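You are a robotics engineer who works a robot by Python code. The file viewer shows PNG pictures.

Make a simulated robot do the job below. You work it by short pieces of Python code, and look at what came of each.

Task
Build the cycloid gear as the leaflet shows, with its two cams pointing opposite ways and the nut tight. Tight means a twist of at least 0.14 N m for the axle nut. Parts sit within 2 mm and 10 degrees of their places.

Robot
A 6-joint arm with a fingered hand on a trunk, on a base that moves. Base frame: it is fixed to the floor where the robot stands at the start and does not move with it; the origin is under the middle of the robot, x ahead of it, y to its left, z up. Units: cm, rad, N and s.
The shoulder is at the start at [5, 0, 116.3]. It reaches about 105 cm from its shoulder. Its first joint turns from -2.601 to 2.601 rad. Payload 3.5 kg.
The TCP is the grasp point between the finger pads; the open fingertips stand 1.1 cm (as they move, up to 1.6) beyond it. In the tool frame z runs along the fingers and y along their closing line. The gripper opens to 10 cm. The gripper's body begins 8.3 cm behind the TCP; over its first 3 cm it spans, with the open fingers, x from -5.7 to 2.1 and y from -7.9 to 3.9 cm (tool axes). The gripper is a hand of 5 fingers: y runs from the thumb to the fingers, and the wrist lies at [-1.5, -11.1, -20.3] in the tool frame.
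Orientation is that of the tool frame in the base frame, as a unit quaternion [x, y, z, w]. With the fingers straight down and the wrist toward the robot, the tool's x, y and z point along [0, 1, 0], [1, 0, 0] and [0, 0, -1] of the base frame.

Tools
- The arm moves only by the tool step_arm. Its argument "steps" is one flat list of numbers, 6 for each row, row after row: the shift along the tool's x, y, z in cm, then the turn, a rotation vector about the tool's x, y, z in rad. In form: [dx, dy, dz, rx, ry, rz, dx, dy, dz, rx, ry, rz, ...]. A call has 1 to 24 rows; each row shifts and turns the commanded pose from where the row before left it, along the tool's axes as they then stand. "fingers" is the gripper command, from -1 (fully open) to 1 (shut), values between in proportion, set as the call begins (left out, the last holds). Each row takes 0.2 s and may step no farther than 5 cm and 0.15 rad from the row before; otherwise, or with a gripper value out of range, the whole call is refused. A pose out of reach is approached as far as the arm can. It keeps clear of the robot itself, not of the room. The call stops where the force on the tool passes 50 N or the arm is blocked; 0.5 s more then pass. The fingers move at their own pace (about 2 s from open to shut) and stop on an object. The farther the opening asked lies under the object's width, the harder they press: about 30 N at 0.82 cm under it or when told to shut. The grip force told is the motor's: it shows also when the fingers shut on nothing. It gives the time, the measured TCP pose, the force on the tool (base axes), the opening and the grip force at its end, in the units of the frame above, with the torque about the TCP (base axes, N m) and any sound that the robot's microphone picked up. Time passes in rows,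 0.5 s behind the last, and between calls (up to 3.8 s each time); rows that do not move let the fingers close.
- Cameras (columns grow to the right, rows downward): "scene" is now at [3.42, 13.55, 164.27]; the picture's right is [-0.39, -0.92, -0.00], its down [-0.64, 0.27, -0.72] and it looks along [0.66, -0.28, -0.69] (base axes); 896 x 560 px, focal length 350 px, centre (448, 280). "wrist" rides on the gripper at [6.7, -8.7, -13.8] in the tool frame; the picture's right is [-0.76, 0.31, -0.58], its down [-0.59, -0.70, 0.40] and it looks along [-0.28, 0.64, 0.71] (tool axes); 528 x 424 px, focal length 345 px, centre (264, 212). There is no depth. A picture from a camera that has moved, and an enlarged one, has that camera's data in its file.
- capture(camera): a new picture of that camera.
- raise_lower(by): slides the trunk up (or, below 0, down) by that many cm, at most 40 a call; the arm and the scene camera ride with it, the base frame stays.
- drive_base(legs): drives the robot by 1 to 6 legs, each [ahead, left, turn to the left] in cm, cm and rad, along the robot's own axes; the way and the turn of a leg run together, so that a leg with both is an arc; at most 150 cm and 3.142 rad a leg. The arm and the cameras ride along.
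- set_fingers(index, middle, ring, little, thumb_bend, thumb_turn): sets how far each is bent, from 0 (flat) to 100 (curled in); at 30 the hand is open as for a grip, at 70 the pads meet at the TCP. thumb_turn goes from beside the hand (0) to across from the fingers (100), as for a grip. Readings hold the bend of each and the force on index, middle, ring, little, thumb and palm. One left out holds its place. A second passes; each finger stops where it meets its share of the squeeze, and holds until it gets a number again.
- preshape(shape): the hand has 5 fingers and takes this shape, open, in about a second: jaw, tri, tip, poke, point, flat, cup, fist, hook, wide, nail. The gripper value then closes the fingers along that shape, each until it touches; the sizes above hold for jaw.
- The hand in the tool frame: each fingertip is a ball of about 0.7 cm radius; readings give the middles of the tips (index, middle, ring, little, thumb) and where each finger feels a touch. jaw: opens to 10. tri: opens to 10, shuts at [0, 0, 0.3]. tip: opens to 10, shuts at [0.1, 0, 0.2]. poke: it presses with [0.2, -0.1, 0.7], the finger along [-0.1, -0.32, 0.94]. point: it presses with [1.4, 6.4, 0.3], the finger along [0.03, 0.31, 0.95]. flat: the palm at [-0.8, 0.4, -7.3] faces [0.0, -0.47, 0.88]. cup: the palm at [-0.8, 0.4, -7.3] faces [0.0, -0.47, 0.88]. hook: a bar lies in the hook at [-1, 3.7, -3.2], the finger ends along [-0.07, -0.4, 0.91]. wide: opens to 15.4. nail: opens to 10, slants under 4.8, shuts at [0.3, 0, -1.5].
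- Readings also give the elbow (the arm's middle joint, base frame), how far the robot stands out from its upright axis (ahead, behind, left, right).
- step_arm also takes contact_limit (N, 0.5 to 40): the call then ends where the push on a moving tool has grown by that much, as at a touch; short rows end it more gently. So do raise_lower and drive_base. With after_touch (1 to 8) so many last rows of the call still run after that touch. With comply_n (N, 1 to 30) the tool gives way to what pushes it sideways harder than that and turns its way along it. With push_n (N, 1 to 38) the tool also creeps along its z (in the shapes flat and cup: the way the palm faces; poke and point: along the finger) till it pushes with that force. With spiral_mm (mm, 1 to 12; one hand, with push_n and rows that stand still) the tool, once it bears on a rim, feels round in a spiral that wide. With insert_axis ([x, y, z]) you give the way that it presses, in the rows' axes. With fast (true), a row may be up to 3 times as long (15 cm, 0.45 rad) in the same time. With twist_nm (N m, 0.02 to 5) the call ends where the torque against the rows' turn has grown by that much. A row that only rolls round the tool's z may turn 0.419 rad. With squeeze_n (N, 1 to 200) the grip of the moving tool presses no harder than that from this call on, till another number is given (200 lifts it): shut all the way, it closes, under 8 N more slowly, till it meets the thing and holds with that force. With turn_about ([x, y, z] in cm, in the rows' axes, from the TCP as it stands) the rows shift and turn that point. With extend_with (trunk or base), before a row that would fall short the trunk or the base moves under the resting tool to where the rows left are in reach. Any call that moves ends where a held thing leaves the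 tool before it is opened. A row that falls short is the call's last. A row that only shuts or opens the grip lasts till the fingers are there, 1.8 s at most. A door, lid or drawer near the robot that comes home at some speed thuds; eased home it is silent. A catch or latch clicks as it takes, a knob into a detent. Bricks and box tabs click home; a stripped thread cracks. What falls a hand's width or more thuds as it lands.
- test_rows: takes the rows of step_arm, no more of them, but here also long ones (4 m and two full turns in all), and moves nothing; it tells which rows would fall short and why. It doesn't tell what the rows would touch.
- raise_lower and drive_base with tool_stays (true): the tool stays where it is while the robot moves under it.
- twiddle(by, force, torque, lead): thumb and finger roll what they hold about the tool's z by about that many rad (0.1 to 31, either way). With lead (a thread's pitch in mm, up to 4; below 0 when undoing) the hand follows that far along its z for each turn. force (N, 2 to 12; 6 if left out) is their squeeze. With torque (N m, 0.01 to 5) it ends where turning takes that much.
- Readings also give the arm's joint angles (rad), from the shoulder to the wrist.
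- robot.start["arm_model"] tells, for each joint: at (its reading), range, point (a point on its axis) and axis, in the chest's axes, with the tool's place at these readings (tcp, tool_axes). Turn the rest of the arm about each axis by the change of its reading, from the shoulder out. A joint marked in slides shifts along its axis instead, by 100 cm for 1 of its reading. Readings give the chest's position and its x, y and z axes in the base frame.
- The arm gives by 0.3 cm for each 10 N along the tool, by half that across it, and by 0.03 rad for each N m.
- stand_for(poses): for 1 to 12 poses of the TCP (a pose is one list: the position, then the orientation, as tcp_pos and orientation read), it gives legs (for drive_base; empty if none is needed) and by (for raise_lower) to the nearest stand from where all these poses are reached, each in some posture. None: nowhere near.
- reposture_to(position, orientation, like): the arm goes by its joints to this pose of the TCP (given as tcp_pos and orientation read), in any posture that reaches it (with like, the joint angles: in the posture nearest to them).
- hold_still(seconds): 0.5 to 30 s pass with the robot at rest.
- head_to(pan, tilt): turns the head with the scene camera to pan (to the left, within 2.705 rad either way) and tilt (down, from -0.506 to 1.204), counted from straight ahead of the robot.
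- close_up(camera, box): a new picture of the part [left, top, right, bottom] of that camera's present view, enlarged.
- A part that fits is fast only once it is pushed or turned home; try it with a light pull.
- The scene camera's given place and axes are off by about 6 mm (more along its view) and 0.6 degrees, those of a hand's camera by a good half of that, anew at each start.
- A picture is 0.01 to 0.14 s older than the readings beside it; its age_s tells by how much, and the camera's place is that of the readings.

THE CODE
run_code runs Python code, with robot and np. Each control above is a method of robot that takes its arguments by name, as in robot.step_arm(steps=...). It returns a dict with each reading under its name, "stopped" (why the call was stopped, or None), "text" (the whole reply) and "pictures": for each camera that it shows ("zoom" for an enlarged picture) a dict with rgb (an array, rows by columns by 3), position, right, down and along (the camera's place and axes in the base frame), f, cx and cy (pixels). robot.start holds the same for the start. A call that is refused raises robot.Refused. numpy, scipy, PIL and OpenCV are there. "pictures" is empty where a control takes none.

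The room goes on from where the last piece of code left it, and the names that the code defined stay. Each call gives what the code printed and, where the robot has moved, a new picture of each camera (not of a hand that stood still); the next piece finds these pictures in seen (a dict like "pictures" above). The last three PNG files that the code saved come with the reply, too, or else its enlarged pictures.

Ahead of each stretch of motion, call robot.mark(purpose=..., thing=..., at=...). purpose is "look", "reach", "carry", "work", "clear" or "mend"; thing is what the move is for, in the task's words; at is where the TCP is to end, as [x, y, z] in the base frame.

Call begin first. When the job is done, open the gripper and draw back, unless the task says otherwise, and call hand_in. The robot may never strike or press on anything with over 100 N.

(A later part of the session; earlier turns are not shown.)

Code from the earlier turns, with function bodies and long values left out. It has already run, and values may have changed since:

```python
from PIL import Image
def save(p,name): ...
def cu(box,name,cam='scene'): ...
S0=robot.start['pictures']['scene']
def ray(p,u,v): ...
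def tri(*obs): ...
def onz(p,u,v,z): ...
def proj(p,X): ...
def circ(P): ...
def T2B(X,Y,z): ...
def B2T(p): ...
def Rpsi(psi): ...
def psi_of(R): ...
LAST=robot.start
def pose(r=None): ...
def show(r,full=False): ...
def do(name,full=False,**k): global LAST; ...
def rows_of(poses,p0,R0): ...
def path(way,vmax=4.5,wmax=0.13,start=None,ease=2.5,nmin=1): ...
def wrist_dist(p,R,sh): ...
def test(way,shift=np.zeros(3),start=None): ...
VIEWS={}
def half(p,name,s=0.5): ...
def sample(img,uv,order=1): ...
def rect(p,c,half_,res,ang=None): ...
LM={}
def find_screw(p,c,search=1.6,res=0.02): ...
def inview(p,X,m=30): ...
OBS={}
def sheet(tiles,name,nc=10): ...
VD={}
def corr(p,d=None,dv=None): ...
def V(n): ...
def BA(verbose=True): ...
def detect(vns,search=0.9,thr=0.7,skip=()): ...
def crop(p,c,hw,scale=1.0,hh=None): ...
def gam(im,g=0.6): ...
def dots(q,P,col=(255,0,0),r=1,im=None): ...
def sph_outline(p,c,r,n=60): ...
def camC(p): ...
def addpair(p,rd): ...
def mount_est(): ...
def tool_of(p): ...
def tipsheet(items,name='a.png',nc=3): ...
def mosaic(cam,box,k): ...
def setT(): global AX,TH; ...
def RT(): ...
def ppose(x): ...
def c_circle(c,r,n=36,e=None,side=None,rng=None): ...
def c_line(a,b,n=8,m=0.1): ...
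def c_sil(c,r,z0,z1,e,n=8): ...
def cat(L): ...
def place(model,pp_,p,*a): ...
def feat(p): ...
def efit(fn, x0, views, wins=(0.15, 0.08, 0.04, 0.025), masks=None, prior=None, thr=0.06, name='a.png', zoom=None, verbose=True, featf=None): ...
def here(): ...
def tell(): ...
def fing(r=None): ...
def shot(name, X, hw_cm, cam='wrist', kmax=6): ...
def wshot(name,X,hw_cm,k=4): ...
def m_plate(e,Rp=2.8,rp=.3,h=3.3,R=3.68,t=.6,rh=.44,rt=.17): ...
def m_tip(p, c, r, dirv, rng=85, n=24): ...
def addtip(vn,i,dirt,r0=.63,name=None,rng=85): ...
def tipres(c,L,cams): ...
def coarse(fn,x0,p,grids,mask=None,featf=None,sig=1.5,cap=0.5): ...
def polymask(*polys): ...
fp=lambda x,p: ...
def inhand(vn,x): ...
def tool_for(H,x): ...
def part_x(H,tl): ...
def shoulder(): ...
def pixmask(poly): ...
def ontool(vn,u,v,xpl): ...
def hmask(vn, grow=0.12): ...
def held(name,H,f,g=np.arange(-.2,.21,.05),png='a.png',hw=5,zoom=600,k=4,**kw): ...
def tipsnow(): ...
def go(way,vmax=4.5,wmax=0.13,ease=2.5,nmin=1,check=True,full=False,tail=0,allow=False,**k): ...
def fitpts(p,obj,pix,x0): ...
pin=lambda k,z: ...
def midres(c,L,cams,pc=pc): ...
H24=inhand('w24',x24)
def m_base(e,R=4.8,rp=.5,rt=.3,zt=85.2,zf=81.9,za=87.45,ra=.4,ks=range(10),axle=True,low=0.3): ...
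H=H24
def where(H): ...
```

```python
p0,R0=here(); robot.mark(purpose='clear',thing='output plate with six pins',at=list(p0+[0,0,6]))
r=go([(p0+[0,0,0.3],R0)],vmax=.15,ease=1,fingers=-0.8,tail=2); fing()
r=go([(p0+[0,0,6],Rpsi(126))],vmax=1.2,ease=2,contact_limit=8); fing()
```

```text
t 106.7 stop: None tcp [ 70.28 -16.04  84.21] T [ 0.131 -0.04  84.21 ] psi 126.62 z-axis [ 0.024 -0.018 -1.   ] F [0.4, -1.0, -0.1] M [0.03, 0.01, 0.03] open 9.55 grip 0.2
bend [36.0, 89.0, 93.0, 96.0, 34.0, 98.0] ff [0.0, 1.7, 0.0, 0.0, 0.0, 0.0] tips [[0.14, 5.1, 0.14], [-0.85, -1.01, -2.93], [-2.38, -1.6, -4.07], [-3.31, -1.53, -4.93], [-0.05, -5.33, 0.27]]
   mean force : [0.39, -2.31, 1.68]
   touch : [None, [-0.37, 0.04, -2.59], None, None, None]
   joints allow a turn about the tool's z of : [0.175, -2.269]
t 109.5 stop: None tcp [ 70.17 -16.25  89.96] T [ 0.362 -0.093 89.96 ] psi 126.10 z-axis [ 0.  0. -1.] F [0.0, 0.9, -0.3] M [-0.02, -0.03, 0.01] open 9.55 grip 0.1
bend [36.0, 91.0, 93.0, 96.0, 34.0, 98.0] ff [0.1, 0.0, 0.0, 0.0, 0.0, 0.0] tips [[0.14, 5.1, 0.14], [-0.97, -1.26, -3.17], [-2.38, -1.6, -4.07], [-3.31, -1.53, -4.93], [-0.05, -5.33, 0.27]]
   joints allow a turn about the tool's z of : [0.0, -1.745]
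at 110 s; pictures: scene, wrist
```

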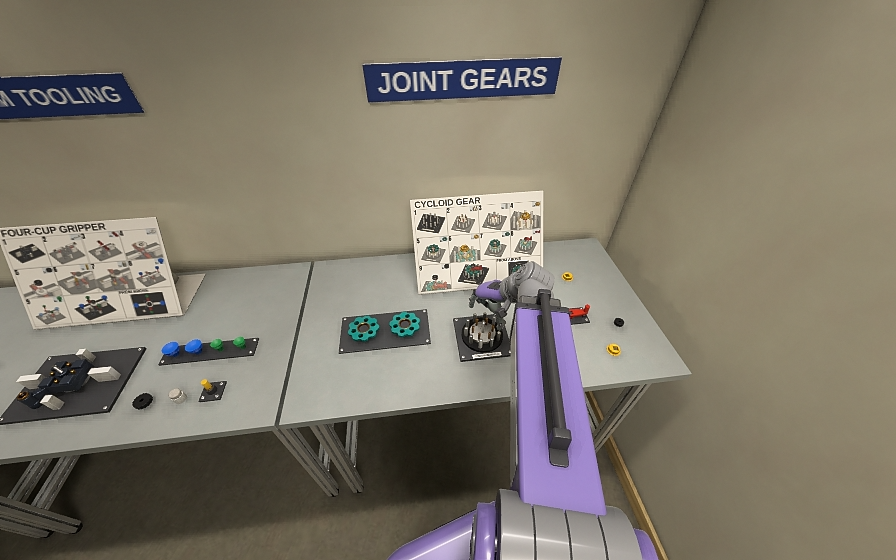

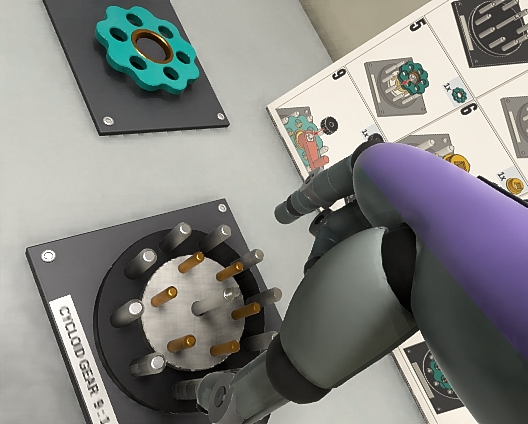

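```python
def look(name,box=(0,0,396,424),skip=(),thr=.7):
    VIEWS[name]=mosaic('wrist',list(box),4); addpair(VIEWS[name],LAST); VD.pop(name,None)
    for k in [k for k in OBS if k[0]==name]: del OBS[k]
    m=hmask(name); p=V(name); sk=[(name,n) for n,X in LM.items() if n in skip or not m(p,X[None],None)[0]]
    tl=detect([name],skip=sk,thr=thr); print(name,'marks',[k[1] for k in OBS if k[0]==name])
    if any(k[0]==name for k in OBS): BA(False); setT(); print('  view shift',VD[name][:3],np.degrees(VD[name][3:]))
    return V(name),hmask(name)
w25,m=look('w25')
xP=efit(fp,coarse(fp,[0,0,81.95,0],w25,[(2,np.arange(-.3,.31,.1)),(3,np.arange(-8,8.1,1))],m),[w25],wins=(.08,.06,.04,.03),masks=[m],zoom=700)
efit(lambda x,p:place(lambda e:cat([c_circle([0,0,x[2]],.185,16),c_sil(np.zeros(2),.4,83,86.4,e,12)]),ppose([x[0],x[1],0]),p),[0,0,87.45],[w25],wins=(.06,.04,.03),name='b.png',zoom=500)
```

```text
w25 marks ['bBL', 'bFL', 'dBR', 'dFR']
  view shift [-0.01  -0.051 -0.001] [ 0.01  -0.003  0.022]
  pts 226 matched 208 inliers 195 rms mm 0.107
  x [ 0.013 -0.049 82.048 -2.503] 
  sd [0.003 0.01  0.018 0.092]
  pts 40 matched 38 inliers 37 rms mm 0.062
  x [-0.023  0.001 87.566] 
  sd [0.007 0.131 0.197]
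at 110 s; pictures: a.png, b.png
```

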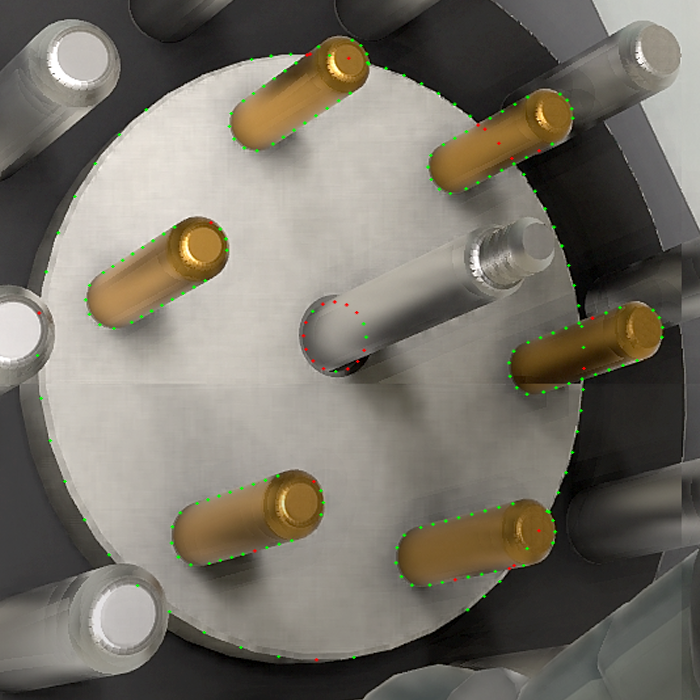

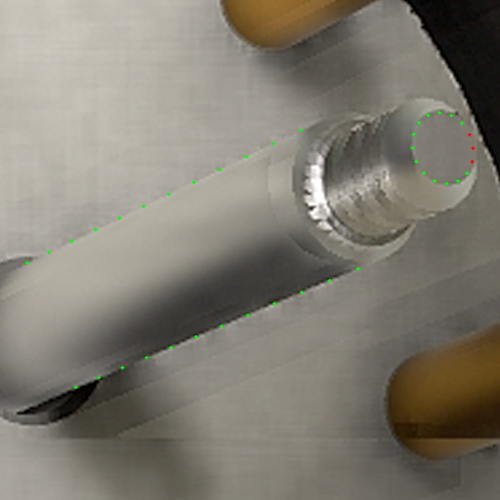

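```python
def m_shaft(e,a=.6,h=4.0,rb=.43,ch=0.0):
    C=np.array([[a,a],[-a,a],[-a,-a],[a,-a]]); N=np.array([[0,1],[-1,0],[0,-1],[1,0]]); vis=[(e[:2]@n)>a for n in N]; L=[]
    for i in range(4):
        j=(i+1)%4
        if not vis[i]: L.append(c_line([*C[i],h],[*C[j],h],8,.15))
        else: L+=[c_line([*C[i],0],[*C[j],0],8,.15)]
        if vis[i] or vis[i-1]: L.append(c_line([*(C[i]*(1-ch)),0],[*(C[i]*(1-ch)),h],14,.08))
    return cat(L)
w0,w1,s0,s1=[V(n) for n in('w0','w1','s0','s1')]
def guess(p,u,v,z): return B2T(onz(p,u,v,z))
print(guess(s1,1171,317,84.6),B2T(tri((s1,1171,317),(w1,*( (np.array([166,66])-[264,212])*4+[w1['cx'],w1['cy']])))[0]))
X0=guess(s1,1171,317,84.6)
fs=lambda x,p:place(m_shaft,ppose([x[0],x[1],80.6,x[2]]),p,*x[3:])
xS=coarse(fs,[X0[0],X0[1],0,.6,4.0],s1,[(0,np.arange(-.4,.41,.1)),(1,np.arange(-.6,.61,.1)),(2,np.arange(-20,21,5))])
xS=efit(fs,xS,[w0,w1,s1],wins=(.25,.15,.1,.06))
```

```text
[21.916  3.948 84.6  ] [21.983  4.033 84.401]
  pts 74 matched 63 inliers 57 rms mm 0.157
  pts 74 matched 55 inliers 43 rms mm 0.150
  pts 74 matched 57 inliers 37 rms mm 0.326
  x [ 22.073   3.788 -19.735   0.615   3.771] 
  sd [0.007 0.012 0.735 0.003 0.021]
at 110 s; pictures: a.png
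```

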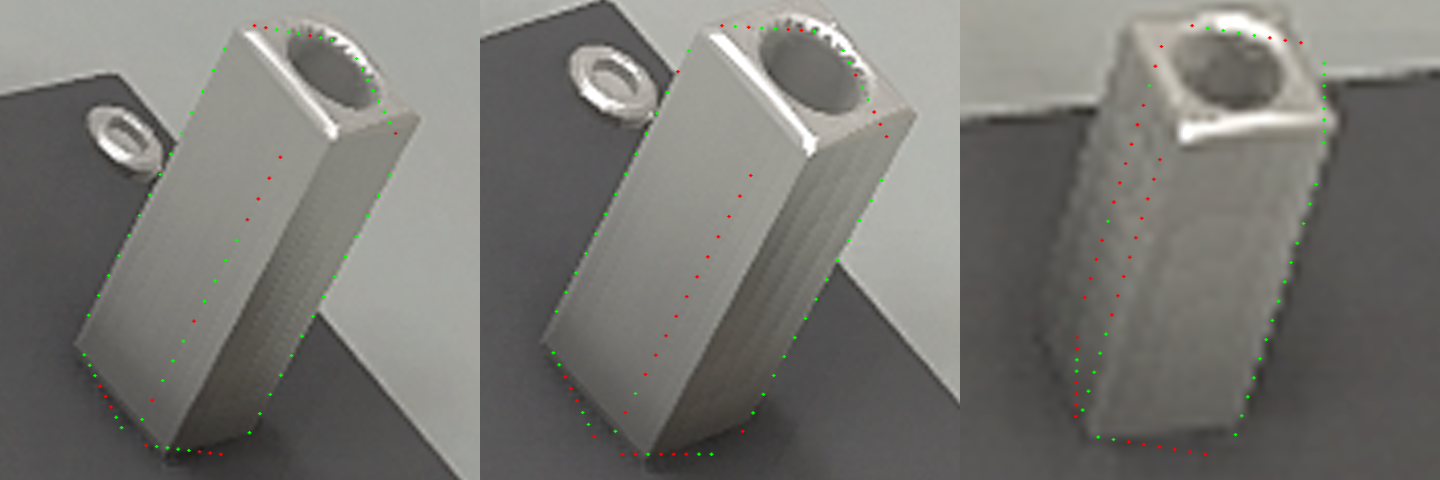

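```python
def m_cam(e,h=1.1,rb=1.5,rf=1.8,tf=.12,a=.65,ec=.3,hole=True):
    # origin: hole axis at the underside; the body stands out along +x
    L=[c_circle([ec,0,h],rb,22,e,'far',80),c_circle([ec,0,tf],rf,14,e,'near',100) if 0 else c_circle([ec,0,tf/2],rf,26,e,'near',105),c_circle([ec,0,tf],rb,16,e,'near',70),c_sil(np.array([ec,0]),rb,tf+.15,h-.15,e,4)]
    C=np.array([[a,a],[-a,a],[-a,-a],[a,-a]])
    if hole: L+=[c_line([*C[i],h],[*C[(i+1)%4],h],8,.12) for i in range(4)]
    return cat(L)
fc=lambda x,p:place(m_cam,ppose([x[0],x[1],80.0,x[2]]),p,*x[3:])
XA=guess(s1,1421,472,81.1); XB=guess(s1,1228,182,81.1); print(XA,XB)
gg=np.arange(-.4,.41,.08)
xA=coarse(fc,[XA[0],XA[1],170,1.1,1.5,1.8,.12,.65,.3],w1,[(0,gg),(1,gg),(2,np.arange(-20,21,5))]); xA=efit(fc,xA,[w0,w1,s1],wins=(.15,.1,.06),name='a.png')
w2=V('w2')
xB=coarse(fc,np.r_[XB[0],XB[1],0,xA[3:]],w2,[(0,gg),(1,gg),(2,np.arange(-20,21,5))]); xB=efit(fc,xB,[w2,w1,s1],wins=(.15,.1,.06),name='b.png')
```

```text
[36.137 -9.312 81.1  ] [33.583 20.742 81.1  ]
  pts 104 matched 101 inliers 83 rms mm 0.142
  pts 104 matched 103 inliers 94 rms mm 0.166
  pts 104 matched 102 inliers 88 rms mm 0.347
  x [ 36.298  -9.338 164.803   1.007   1.448   1.904   0.023   0.688   0.3  ] 
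  sd [0.007 0.014 0.857 0.018 0.008 0.008 0.031 0.005 0.009]
  pts 104 matched 102 inliers 89 rms mm 0.110
  pts 104 matched 103 inliers 81 rms mm 0.195
  pts 104 matched 104 inliers 97 rms mm 0.356
  x [33.721 20.945  2.107  0.943  1.462  1.896  0.014  0.676  0.304] 
  sd [0.012 0.012 1.011 0.011 0.009 0.01  0.016 0.007 0.012]
at 110 s; pictures: a.png, b.png
```

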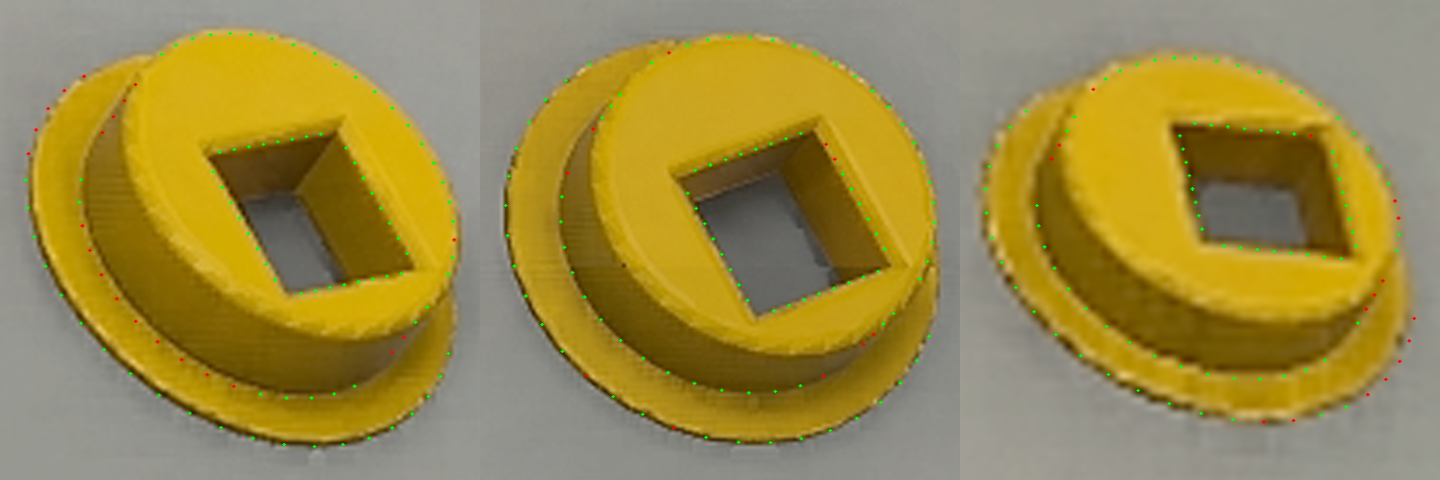

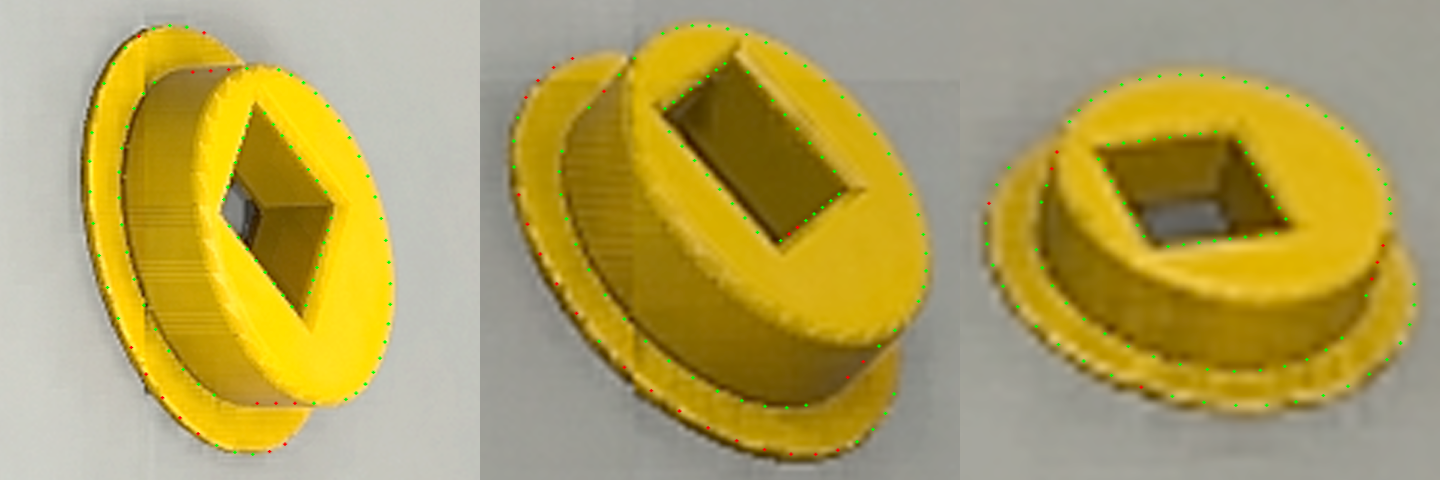

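```python
xS=coarse(fs,[22.0,3.9,0,.62,3.9],w1,[(0,np.arange(-.2,.21,.05)),(1,np.arange(-.2,.21,.05)),(2,np.arange(-6,7,2))])
xS=efit(fs,xS,[w0,w1,s1],wins=(.15,.1,.06))
print('shoulder now',B2T(shoulder()))
for sh in [(19,-57.5),(21,-57),(23,-56.5)]:
    S=T2B(*sh,116.25)
    print(sh,{n:round(wrist_dist(T2B(*p),Rpsi(a),S),1) for n,p,a in [('shaft',(22,3.9,84),180),('asm180',(0,0,92),180),('asm160',(0,0,90),160),('asm150',(0,0,90),150),('asm90',(0,0,90),90),('camB',(34,21,80.5),152),('camA',(36,-9.3,88),135),('dL',(-34,6,83),177),('crank',(27.5,4,88),90),('nut',(41.5,0,86),140)]})
```

```text
pts 74 matched 70 inliers 62 rms mm 0.155
  pts 74 matched 69 inliers 51 rms mm 0.114
  pts 74 matched 42 inliers 31 rms mm 0.306
  x [22.11   3.732 -0.029  0.648  3.797] 
  sd [0.008 0.014 0.405 0.003 0.022]
shoulder now [ -5.13  -55.345 116.258]
(19, -57.5) {'shaft': np.float64(65.6), 'asm180': np.float64(59.7), 'asm160': np.float64(56.0), 'asm150': np.float64(54.3), 'asm90': np.float64(49.9), 'camB': np.float64(80.4), 'camA': np.float64(49.5), 'dL': np.float64(77.9), 'crank': np.float64(52.0), 'nut': np.float64(61.4)}
(21, -57) {'shaft': np.float64(64.7), 'asm180': np.float64(59.5), 'asm160': np.float64(55.8), 'asm150': np.float64(54.1), 'asm90': np.float64(50.2), 'camB': np.float64(79.3), 'camA': np.float64(48.0), 'dL': np.float64(78.6), 'crank': np.float64(51.2), 'nut': np.float64(60.0)}
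(23, -56.5) {'shaft': np.float64(63.8), 'asm180': np.float64(59.3), 'asm160': np.float64(55.8), 'asm150': np.float64(54.1), 'asm90': np.float64(50.6), 'camB': np.float64(78.2), 'camA': np.float64(46.7), 'dL': np.float64(79.3), 'crank': np.float64(50.4), 'nut': np.float64(58.6)}
at 110 s; pictures: a.png
```

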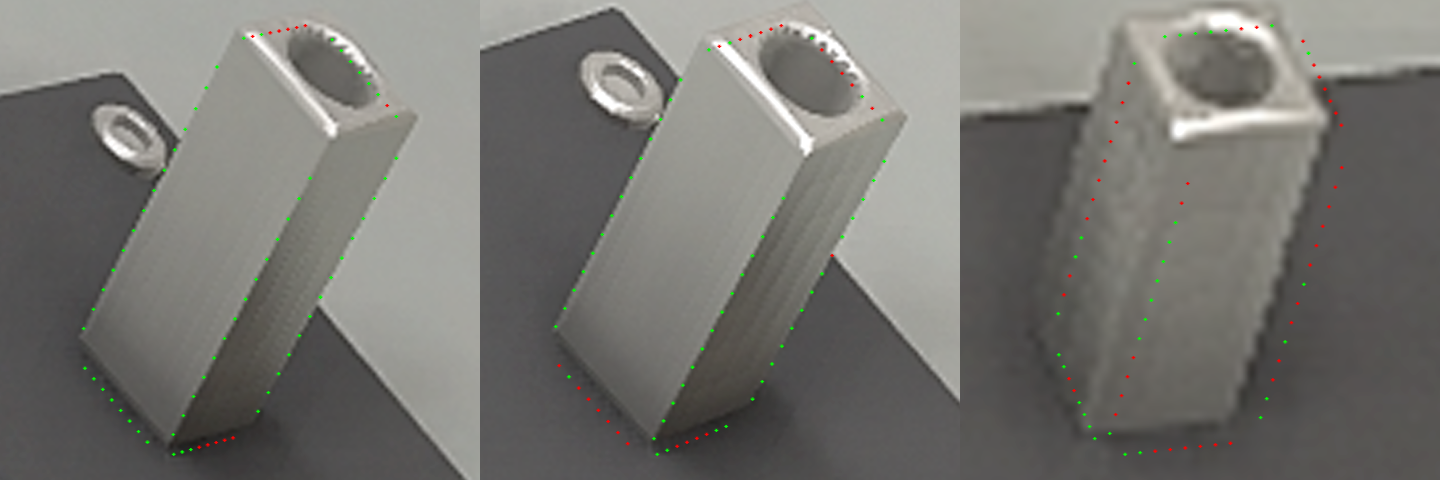

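```python
Sf=dict(S0); Sf['cam']='scene'; Sc=corr(Sf)
for u,v in [(598,455),(585,425),(573,396),(560,360)]: print(B2T(onz(Sc,u,v,0)),B2T(onz(Sc,u,v,7)))
q=crop(Sc,(585,410),70,6); Image.fromarray(gam(q['rgb'])).save('a.png')
for u,v in [(655,5),(580,235)]: 
    o,d=ray(Sc,u,v); o=B2T(o); d=RT().T@d; print('corner ray at Y=42.5',o+d*(42.5-o[1])/d[1])
print('table FR',B2T(onz(Sc,645,342,80)),'leg foot',B2T(onz(Sc,562,433,0)))
c=np.array([13.06-8.3,3-23.8]); print([B2T(np.r_[c+d,0]) for d in ([31.5,-31],[-34.4,-31],[31.5,31])])
```

```text
[ 61.173 -24.084  -0.   ] [ 58.086 -26.119   7.   ]
[ 60.868 -10.633   0.   ] [ 57.794 -13.244   7.   ]
[60.814  4.008  0.   ] [57.742  0.771  7.   ]
[61.752 24.851  0.   ] [58.64  20.721  7.   ]
corner ray at Y=42.5 [ 61.356  42.5   149.927]
corner ray at Y=42.5 [61.116 42.5   70.869]
table FR [ 52.55 -19.74  80.  ] leg foot [ 48.87  -12.809   0.   ]
[array([ 43.328, -23.86 ,   0.   ]), array([ 60.083, -87.594,   0.   ]), array([-16.635, -39.624,   0.   ])]
at 110 s; pictures: a.png
```

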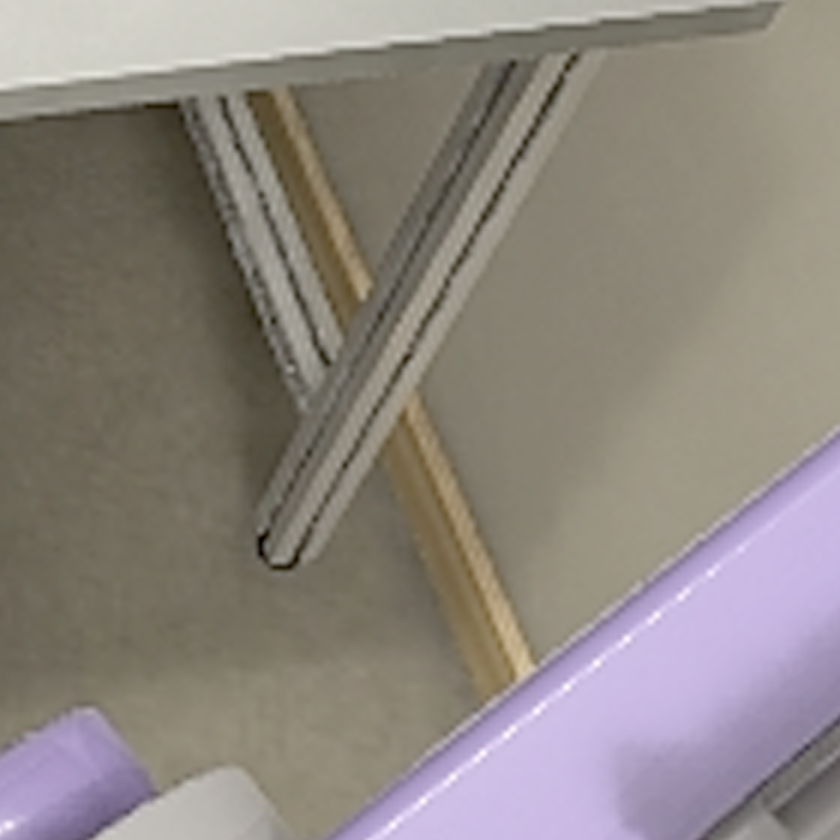

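```python
robot.mark(purpose='reach',thing='square shaft',at=list(T2B(22,3.95,84.25)))
r=go([(T2B(11,2.2,90),Rpsi(153)),(T2B(22,3.95,87.0),Rpsi(180))],vmax=3.5,wmax=.12,ease=2.5,fingers=0.35); fing()
```

```text
t 112.1 stop: None tcp [ 68.64 -38.23  87.09] T [21.971  4.006 87.09 ] psi 179.91 z-axis [ 0.001  0.004 -1.   ] F [-0.5, 0.3, -0.3] M [-0.01, 0.02, -0.02] open 2.78 grip 0.1
bend [55.0, 91.0, 94.0, 96.0, 57.0, 100.0] ff [0.0, 0.0, 0.0, 0.1, 0.0, 0.0] tips [[0.01, 2.28, 0.36], [-0.97, -1.26, -3.17], [-2.3, -1.73, -4.08], [-3.23, -1.54, -4.95], [0.01, -2.44, 0.34]]
   joints allow a turn about the tool's z of : [4.538, -0.524]
at 112 s; pictures: scene, wrist
```

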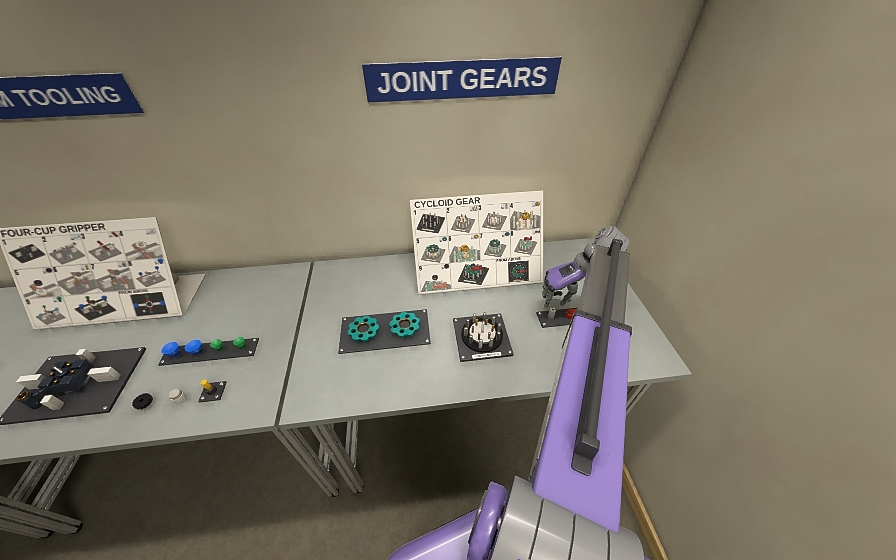

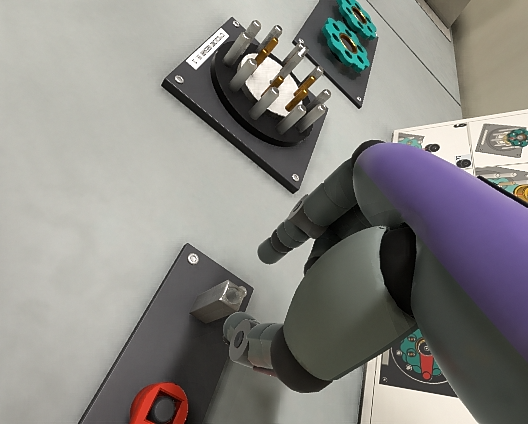

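```python
tell(); w26,m=look('w26',(0,0,528,424)); q=dict(w26); half(q,'b.png',.5)
fs2=lambda x,p:place(m_shaft,ppose(x[:4]),p,*x[4:])
xS=coarse(fs2,[22.0,3.95,80.65,0,.63,4.0],w26,[(0,np.arange(-.3,.31,.05)),(1,np.arange(-.3,.31,.05))],m)
xS=efit(fs2,xS,[w26],wins=(.1,.06,.04),masks=[m],prior=lambda x:np.array([(x[2]-80.62)/.002]),zoom=700)
```

```text
tool T [21.842  3.984 87.039] psi 180.05 z-axis(T) deg [-0.089 -0.114]
w26 marks ['bBR', 'bFR', 'dFR', 'cFL']
  view shift [ 0.023  0.031 -0.01 ] [-0.007  0.022 -0.004]
  pts 74 matched 66 inliers 57 rms mm 0.025
  x [21.929  3.989 80.62   0.054  0.651  3.846] 
  sd [0.011 0.011 0.004 0.346 0.004 0.028]
at 112 s; pictures: b.png, a.png
```

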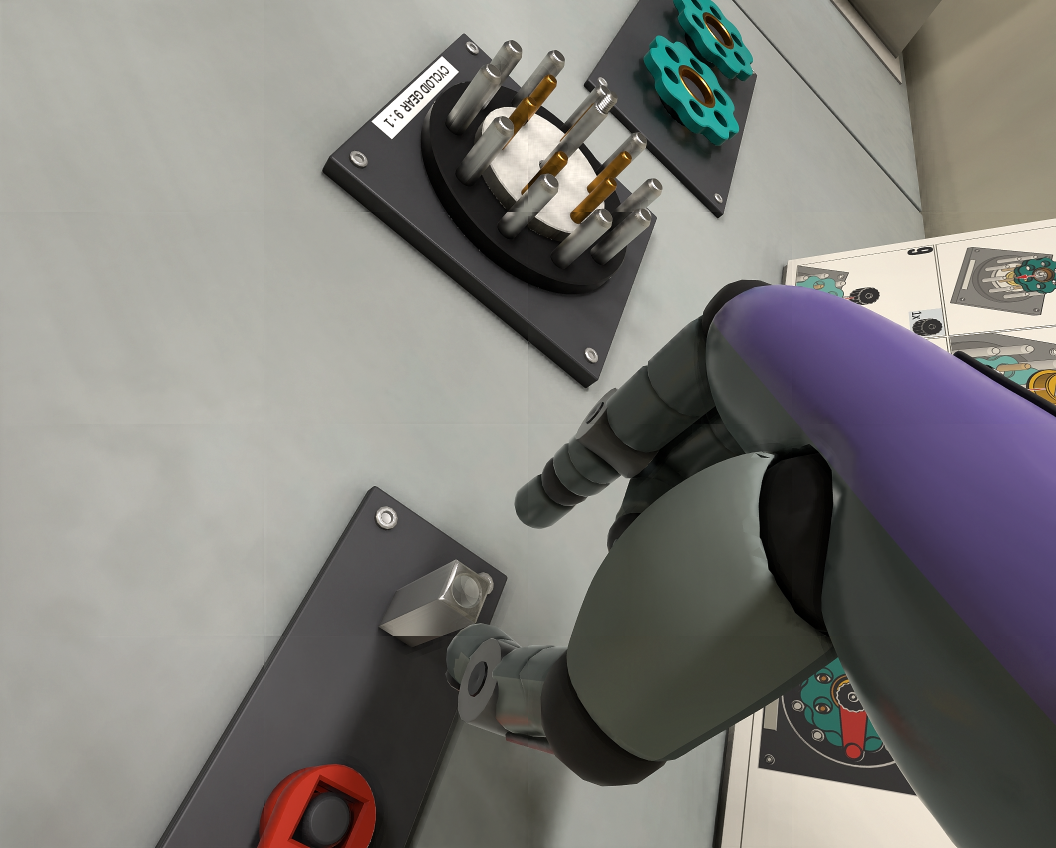

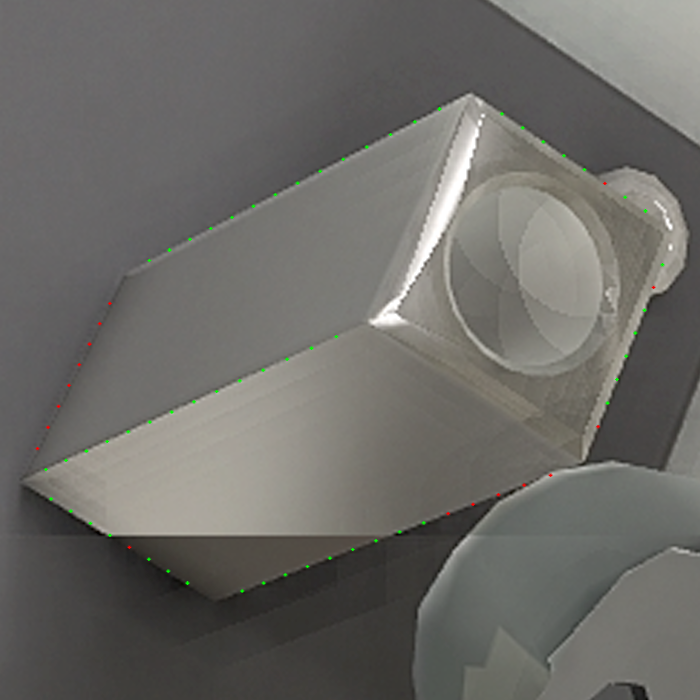

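```python
def m_shaft(e,a=.65,h=3.87):
    C=np.array([[a,a],[-a,a],[-a,-a],[a,-a]]); N=np.array([[0,1],[-1,0],[0,-1],[1,0]]); vis=[(e[:2]@n)>a for n in N]; L=[]
    for i in range(4):
        j=(i+1)%4
        if not vis[i]: L.append(c_line([*C[i],h],[*C[j],h],8,.15))
        else: L+=[c_line([*C[i],0],[*C[j],0],10,.12)]
        if vis[i] or vis[i-1]: L.append(c_line([*C[i],0],[*C[i],h],20,.06))
    return cat(L)
fsh=lambda x,p:place(m_shaft,ppose(x),p)
def settle_to(p,R,tol=0.07,**k):
    # small correction only if the hand is really off
    q,Q=here(); e=p-q; print('  off',RT().T@e)
    if np.linalg.norm(e[:2])>tol: return go([(p,R)],vmax=.5,ease=1,**k)
Rg=Rpsi(180.05); pg=T2B(21.93,3.99,84.05)-Rg@np.array([0.01,-0.05,0])
r=go([(pg+[0,0,.5],Rg)],vmax=1.1,ease=2)
r=go([(pg,Rg)],vmax=.5,ease=1,fingers=.5); tell()
r=do('step_arm',steps=[0]*6,fingers=1,squeeze_n=12); fing(); tell()
```

```text
t 113.3 stop: None tcp [ 68.62 -38.29  84.61] T [22.043  4.099 84.61 ] psi 179.79 z-axis [ 0.     0.002 -1.   ] F [-0.2, -0.2, 0.7] M [0.04, 0.02, 0.01] open 2.8 grip 0.0
t 114.1 stop: None tcp [ 68.38 -38.23  83.86] T [22.046  3.851 83.86 ] psi 179.79 z-axis [ 0.     0.002 -1.   ] F [-1.0, -0.4, -0.8] M [-0.01, 0.02, 0.0] open 3.04 grip 0.1
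tool T [21.956  3.78  83.982] psi 179.93 z-axis(T) deg [ 0.09  -0.199]
t 117.1 stop: None tcp [ 68.39 -38.24  83.86] T [22.054  3.864 83.86 ] psi 179.79 z-axis [ 0.     0.002 -1.   ] F [0.0, 0.0, 0.0] M [0.01, -0.02, -0.01] open 1.93 grip 11.9
bend [66.0, 97.0, 99.0, 100.0, 66.0, 100.0] ff [7.8, 0.0, 0.0, 0.0, 7.9, 0.0] tips [[0.05, 1.25, 0.3], [-0.75, -1.51, -4.11], [-2.32, -1.87, -4.85], [-3.15, -1.87, -5.91], [-0.06, -0.98, 0.11]]
   mean force : [-0.02, -0.18, 0.01]
   touch : [[0.13, 0.89, 0.18], None, None, None, [0.01, -0.35, 0.17]]
   joints allow a turn about the tool's z of : [4.712, -0.698]
tool T [21.965  3.782 83.972] psi 179.94 z-axis(T) deg [ 0.093 -0.194]
at 117 s; pictures: scene, wrist
```

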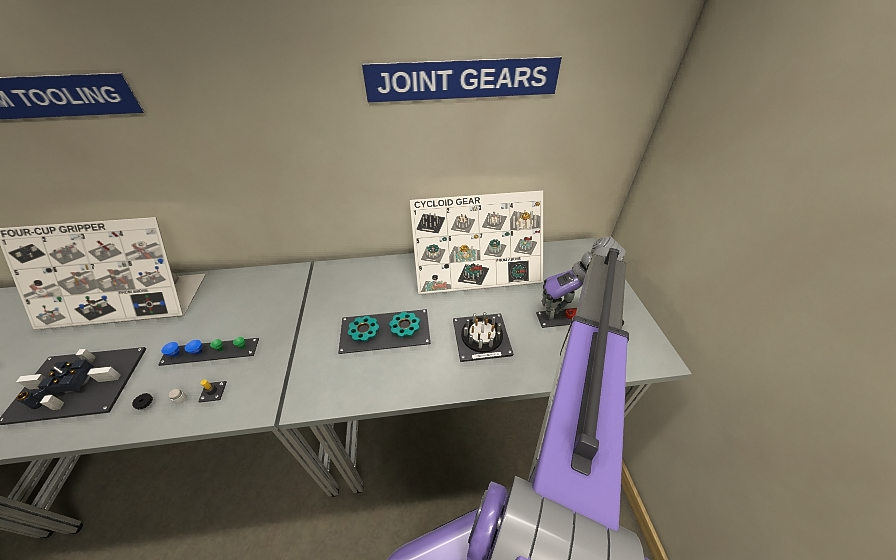

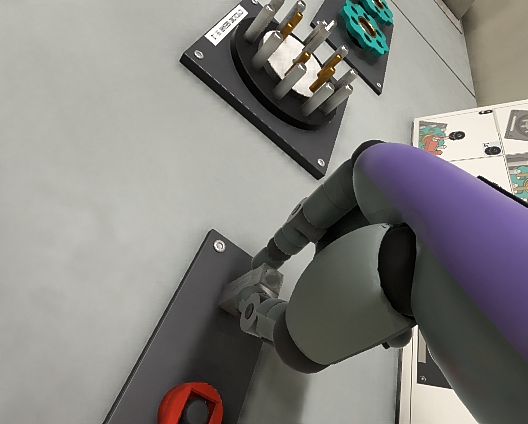

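```python
w27,m=look('w27',(132,106,396,424)); tell()
x27=efit(fsh,coarse(fsh,[21.8,3.99,80.62,0,0,0],w27,[(0,np.arange(-.4,.41,.05)),(1,np.arange(-.2,.21,.05)),(5,np.arange(-6,6.1,2))],m),[w27],wins=(.1,.06,.04),masks=[m],zoom=700,prior=lambda x:np.array([(x[2]-80.62)/.03])); H27=inhand('w27',x27); print(H27[0])
s7=shot('s7',T2B(22,4,84),4,'scene'); save(s7,'b.png')
```

```text
w27 marks ['bBR', 'cFL']
  view shift [ 0.022 -0.015  0.003] [0.006 0.012 0.003]
tool T [21.956  3.774 83.972] psi 179.95 z-axis(T) deg [ 0.093 -0.194]
  pts 96 matched 53 inliers 49 rms mm 0.027
  x [22.009  3.963 80.64   0.202 -0.191 -5.573] 
  sd [0.042 0.034 0.096 0.4   0.436 0.654]
[-0.19 -0.07  3.35]
at 117 s; pictures: a.png, b.png
```

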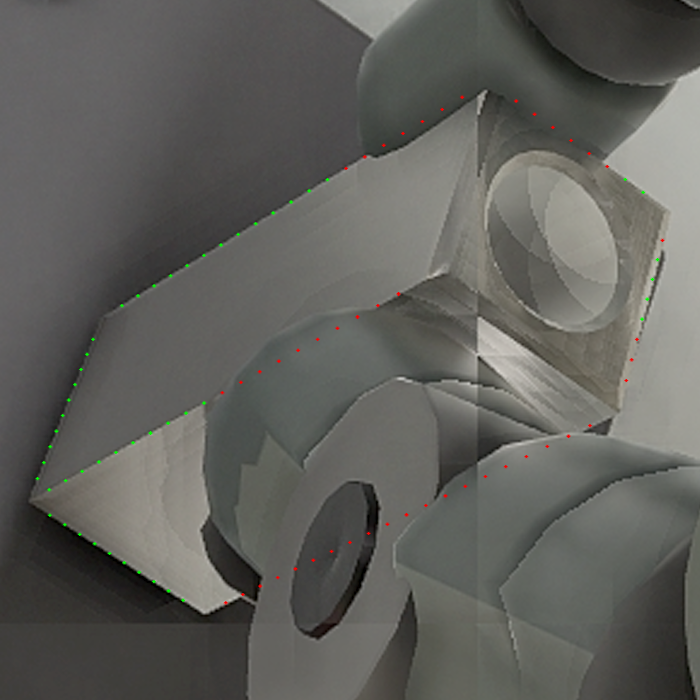

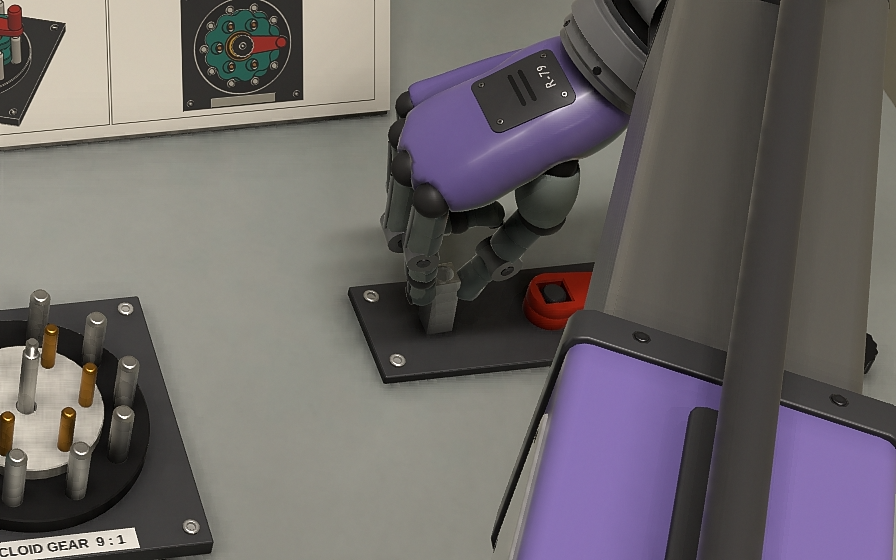

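```python
CMD=None
def go(way,vmax=4.5,wmax=0.13,ease=2.5,nmin=1,check=True,full=False,tail=0,allow=False,cont=False,**k):
    # cont=True: go on from the pose last asked for (the arm may not have settled yet)
    global CMD
    rows,ps_=path(way,vmax,wmax,CMD if cont and CMD is not None else here(),ease,nmin); rows+=[0.]*6*tail
    assert len(rows)<=24*6,len(rows)//6
    if check:
        t=robot.test_rows(steps=rows)['text']
        if not t.startswith('every row'): print(t); raise RuntimeError('unreachable')
    r=do('step_arm',full=full,steps=rows,**k); CMD=None if r['stopped'] or 'push_n' in k else way[-1]
    if r['stopped'] and not allow: fing(); raise RuntimeError('stopped')
    return r
H=H27; tgt=tool_for(H,[0,0,88.1,0]); p0,R0=here()
robot.mark(purpose='carry',thing='square shaft',at=list(tool_for(H,[0,0,82.7,0])[0]))
r=go([(p0+[0,0,3.2],R0),(T2B(18,3.2,90.3),tgt[1]),(tgt[0]+[0,0,0.4]+RT()@[6,1,0],tgt[1]),tgt],vmax=2.6,ease=5); fing()
```

```text
t 120.5 stop: None tcp [ 70.02 -16.13  91.43] T [ 0.247 -0.192 91.43 ] psi 180.04 z-axis [ 0.032  0.091 -0.995] F [0.8, 0.1, -0.6] M [0.02, -0.02, 0.0] open 1.87 grip 12.1
bend [66.0, 100.0, 100.0, 100.0, 66.0, 100.0] ff [8.0, 0.1, 0.0, 0.0, 8.0, 0.0] tips [[0.05, 1.25, 0.3], [-0.76, -1.63, -4.89], [-2.28, -1.98, -5.48], [-3.13, -1.65, -6.29], [-0.06, -0.98, 0.11]]
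   touch : [[0.07, 0.88, 0.21], None, None, None, [0.02, -0.42, 0.17]]
   joints allow a turn about the tool's z of : [1.047, -0.698]
at 120 s; pictures: scene, wrist
```

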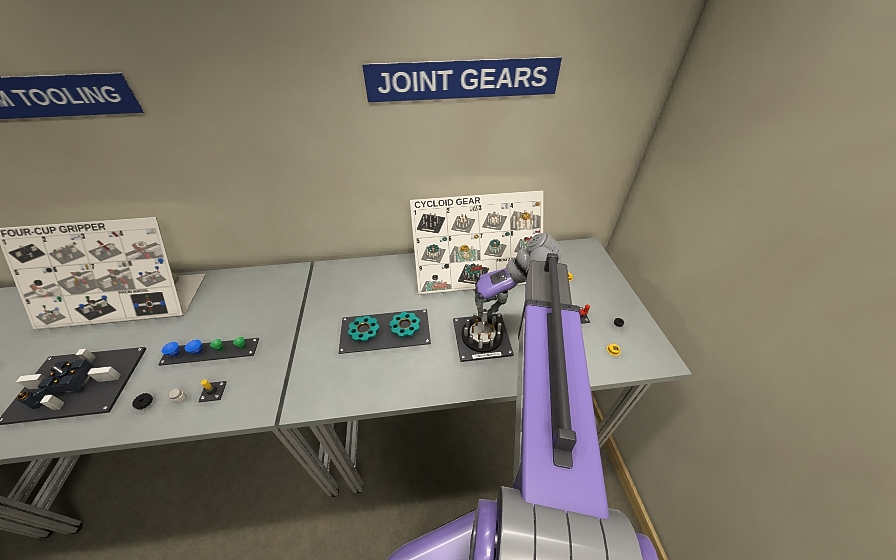

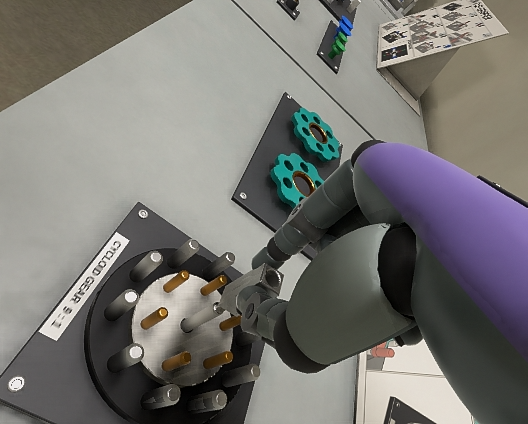

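```python
def sview(name,X=None):
    u,v=proj(corr(dict(robot.capture(camera='scene')['pictures']['scene'],cam='scene')),T2B(0,0,84) if X is None else X)
    VIEWS[name]=mosaic('scene',[u-128,v-40,u+128,v+40] if 0 else [u-128,v-80,u+128,v+80],7); VD.pop(name,None)
    for k in [k for k in OBS if k[0]==name]: del OBS[k]
    detect([name],thr=.75); print(name,'marks',[k[1] for k in OBS if k[0]==name])
    if any(k[0]==name for k in OBS): BA(False); setT(); print('  view shift',VD[name][:3],np.degrees(VD[name][3:]))
    return V(name)
def both(f,x0,w,m,s,name='a.png',grid=.3,sm=None,**kw):
    gg=np.arange(-grid,grid+.01,.05); x=coarse(f,x0,w,[(0,gg),(1,gg)],m)
    return efit(f,x,[w,s],wins=(.12,.08,.05,.04),masks=[m,sm],name=name,**kw)
s8=sview('s8'); w28,m=look('w28'); s8=V('s8'); tell()
x0=part_x(H,tool_of(corr(VIEWS['w28'],np.zeros(6),VD['w28']))); print(x0)
x28=both(fsh,x0,w28,m,s8,sm=lambda p,P,uv:P[:,2]<90.6); H28=inhand('w28',x28); print(H28[0])
```

```text
s8 marks ['bBL', 'bBR', 'bFR', 'bFL', 'dBR', 'dFR', 'cFR']
  view shift [ 0.002 -0.    -0.005] [-0.003  0.007  0.003]
w28 marks ['bFR', 'bFL', 'dFR']
  view shift [-0.069 -0.062  0.002] [ 0.024 -0.022  0.008]
tool T [ 0.241 -0.106 91.376] psi 179.98 z-axis(T) deg [-5.384  0.195]
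[-0.034 -0.004 88.018  0.231  0.168 -0.092]
  pts 96 matched 56 inliers 55 rms mm 0.040
  pts 96 matched 53 inliers 49 rms mm 0.128
  x [-0.026 -0.02  88.121  0.663  0.732  0.765] 
  sd [0.006 0.006 0.012 0.377 0.19  0.257]
[-0.174 -0.068  3.247]
at 120 s; pictures: a.png
```

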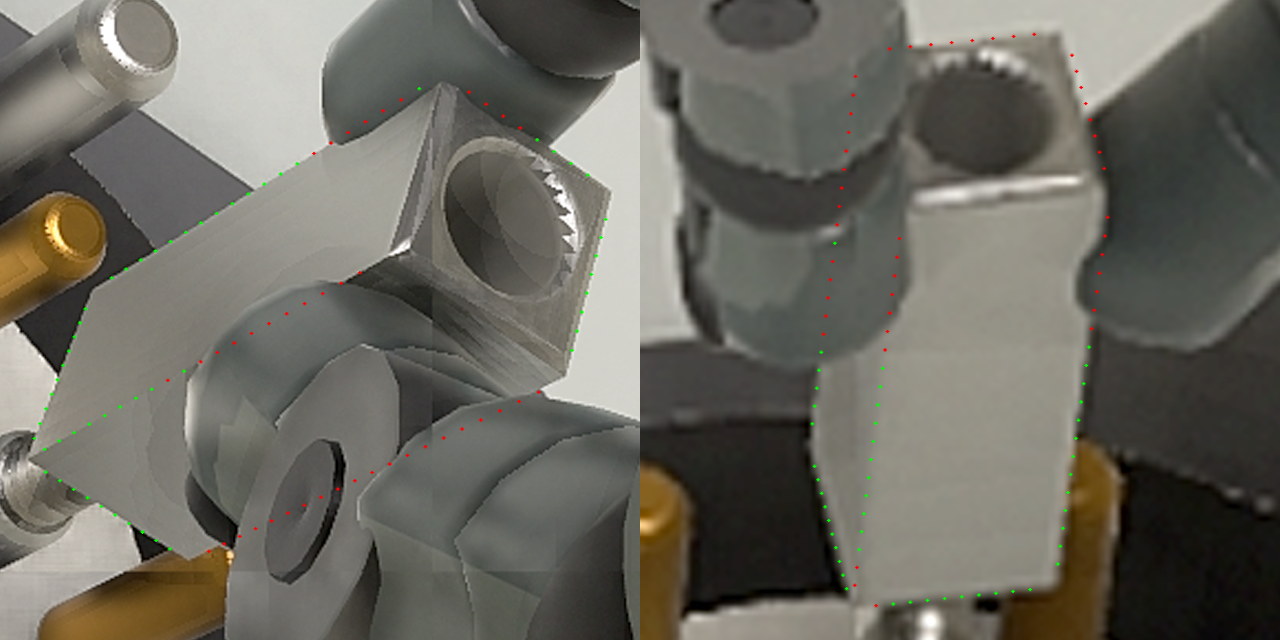

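```python
def true_tool(vn): return tool_of(corr(VIEWS[vn],np.zeros(6),VD.get(vn)))
H=H28; CMD=true_tool('w28')
r=go([tool_for(H,[0,0,87.6,0]),tool_for(H,[0,0,86.2,0])],vmax=.3,ease=1,cont=True,contact_limit=3,allow=True); fing(); where(H)
if not r['stopped']:
    r=go([tool_for(H,[0,0,82.45,0])],vmax=.45,ease=2,cont=True,contact_limit=4,allow=True); fing(); where(H)
```

```text
t 122.4 stop: None tcp [ 70.06 -16.    89.5 ] T [ 0.121 -0.232 89.5  ] psi 179.33 z-axis [ 0.015  0.079 -0.997] F [0.1, -0.1, -0.6] M [0.03, 0.01, 0.0] open 1.87 grip 11.7
bend [66.0, 100.0, 100.0, 100.0, 66.0, 100.0] ff [7.9, 0.0, 0.0, 0.1, 8.1, 0.0] tips [[0.05, 1.25, 0.3], [-0.76, -1.63, -4.89], [-2.28, -1.98, -5.48], [-3.13, -1.65, -6.29], [-0.06, -0.98, 0.11]]
   touch : [[0.15, 0.95, 0.21], None, None, None, [0.09, -0.41, 0.2]]
   joints allow a turn about the tool's z of : [1.047, -0.698]
part [ 0.007 -0.006 86.157  0.125  0.097 -0.104]
t 125.1 stop: stopped in row 10: the force on the tool changed by as much as was asked; the commanded pose now lies on the row's line, as far along as the tool got tcp [ 70.01 -16.18  86.08] T [ 0.308 -0.234 86.08 ] psi 179.33 z-axis [ 0.015  0.079 -0.997] F [0.5, -1.8, 1.5] M [-0.02, 0.0, -0.01] open 1.86 grip 12.0
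bend [66.0, 100.0, 100.0, 100.0, 66.0, 100.0] ff [7.6, 0.1, 0.1, 0.0, 8.6, 0.0] tips [[0.05, 1.25, 0.3], [-0.76, -1.63, -4.89], [-2.24, -1.86, -5.47], [-3.13, -1.65, -6.29], [-0.06, -0.98, 0.11]]
   touch : [[0.12, 0.92, 0.18], None, None, None, [0.05, -0.37, 0.22]]
   joints allow a turn about the tool's z of : [1.047, -0.873]
   stopped in row 10 : the force on the tool changed by as much as was asked; the commanded pose now lies on the row's line, as far along as the tool got
part [-0.153 -0.046 82.807  0.095  0.116 -0.062]
at 125 s; pictures: scene, wrist
```

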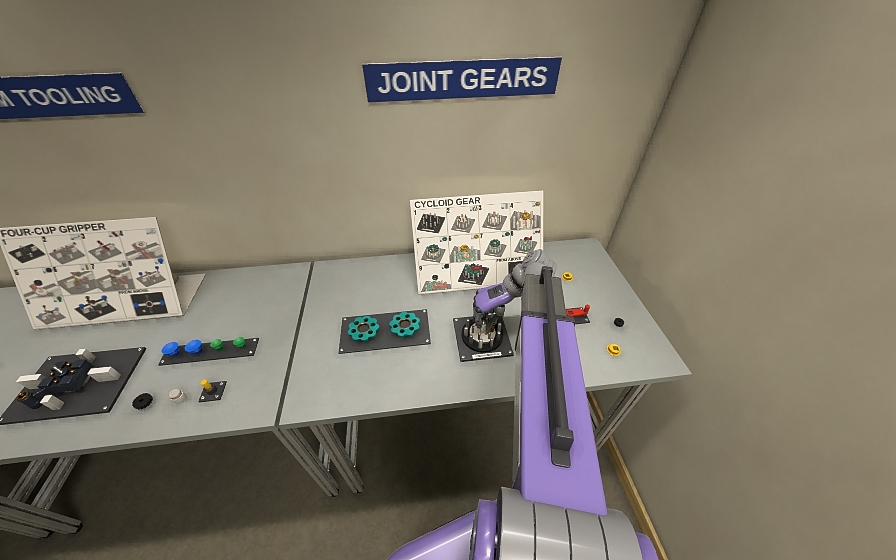

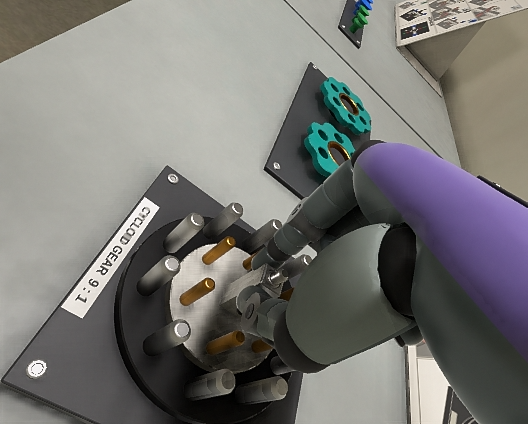

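```python
p0,R0=here(); robot.mark(purpose='clear',thing='square shaft',at=list(p0+[0,0,4.5]))
r=do('step_arm',steps=[0]*6,fingers=0.55); fing()
assert max(r['finger forces'])<1.0
r=go([(p0+[0,0,2.6],R0),(p0+[0,0,4.5],Rpsi(175))],vmax=1.3,ease=2); fing()
```

```text
t 125.8 stop: None tcp [ 69.98 -16.15  86.06] T [ 0.286 -0.271 86.06 ] psi 179.33 z-axis [ 0.015  0.079 -0.997] F [-0.2, 0.2, -0.2] M [0.0, 0.01, 0.02] open 2.28 grip 0.1
bend [65.0, 100.0, 100.0, 100.0, 65.0, 100.0] ff [0.2, 0.1, 0.1, 0.0, 0.4, 0.0] tips [[0.12, 1.47, 0.37], [-0.76, -1.63, -4.89], [-2.24, -1.86, -5.47], [-3.13, -1.65, -6.29], [0.01, -1.2, 0.23]]
   mean force : [1.06, -1.13, 0.47]
   touch : [None, None, None, None, [0.05, -0.45, 0.21]]
   joints allow a turn about the tool's z of : [1.047, -0.873]
t 127.3 stop: None tcp [ 70.1  -16.12  90.61] T [ 0.227 -0.163 90.61 ] psi 174.84 z-axis [ 0.001  0.006 -1.   ] F [-0.3, 0.0, 0.2] M [-0.04, 0.01, 0.02] open 2.17 grip 0.0
bend [59.0, 92.0, 95.0, 98.0, 61.0, 100.0] ff [0.0, 0.1, 0.0, 0.1, 0.0, 0.0] tips [[-0.02, 1.77, 0.36], [-0.88, -1.24, -3.36], [-2.23, -1.75, -4.36], [-3.35, -1.62, -5.33], [-0.08, -1.91, 0.32]]
   joints allow a turn about the tool's z of : [0.873, -0.873]
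at 127 s; pictures: scene, wrist
```

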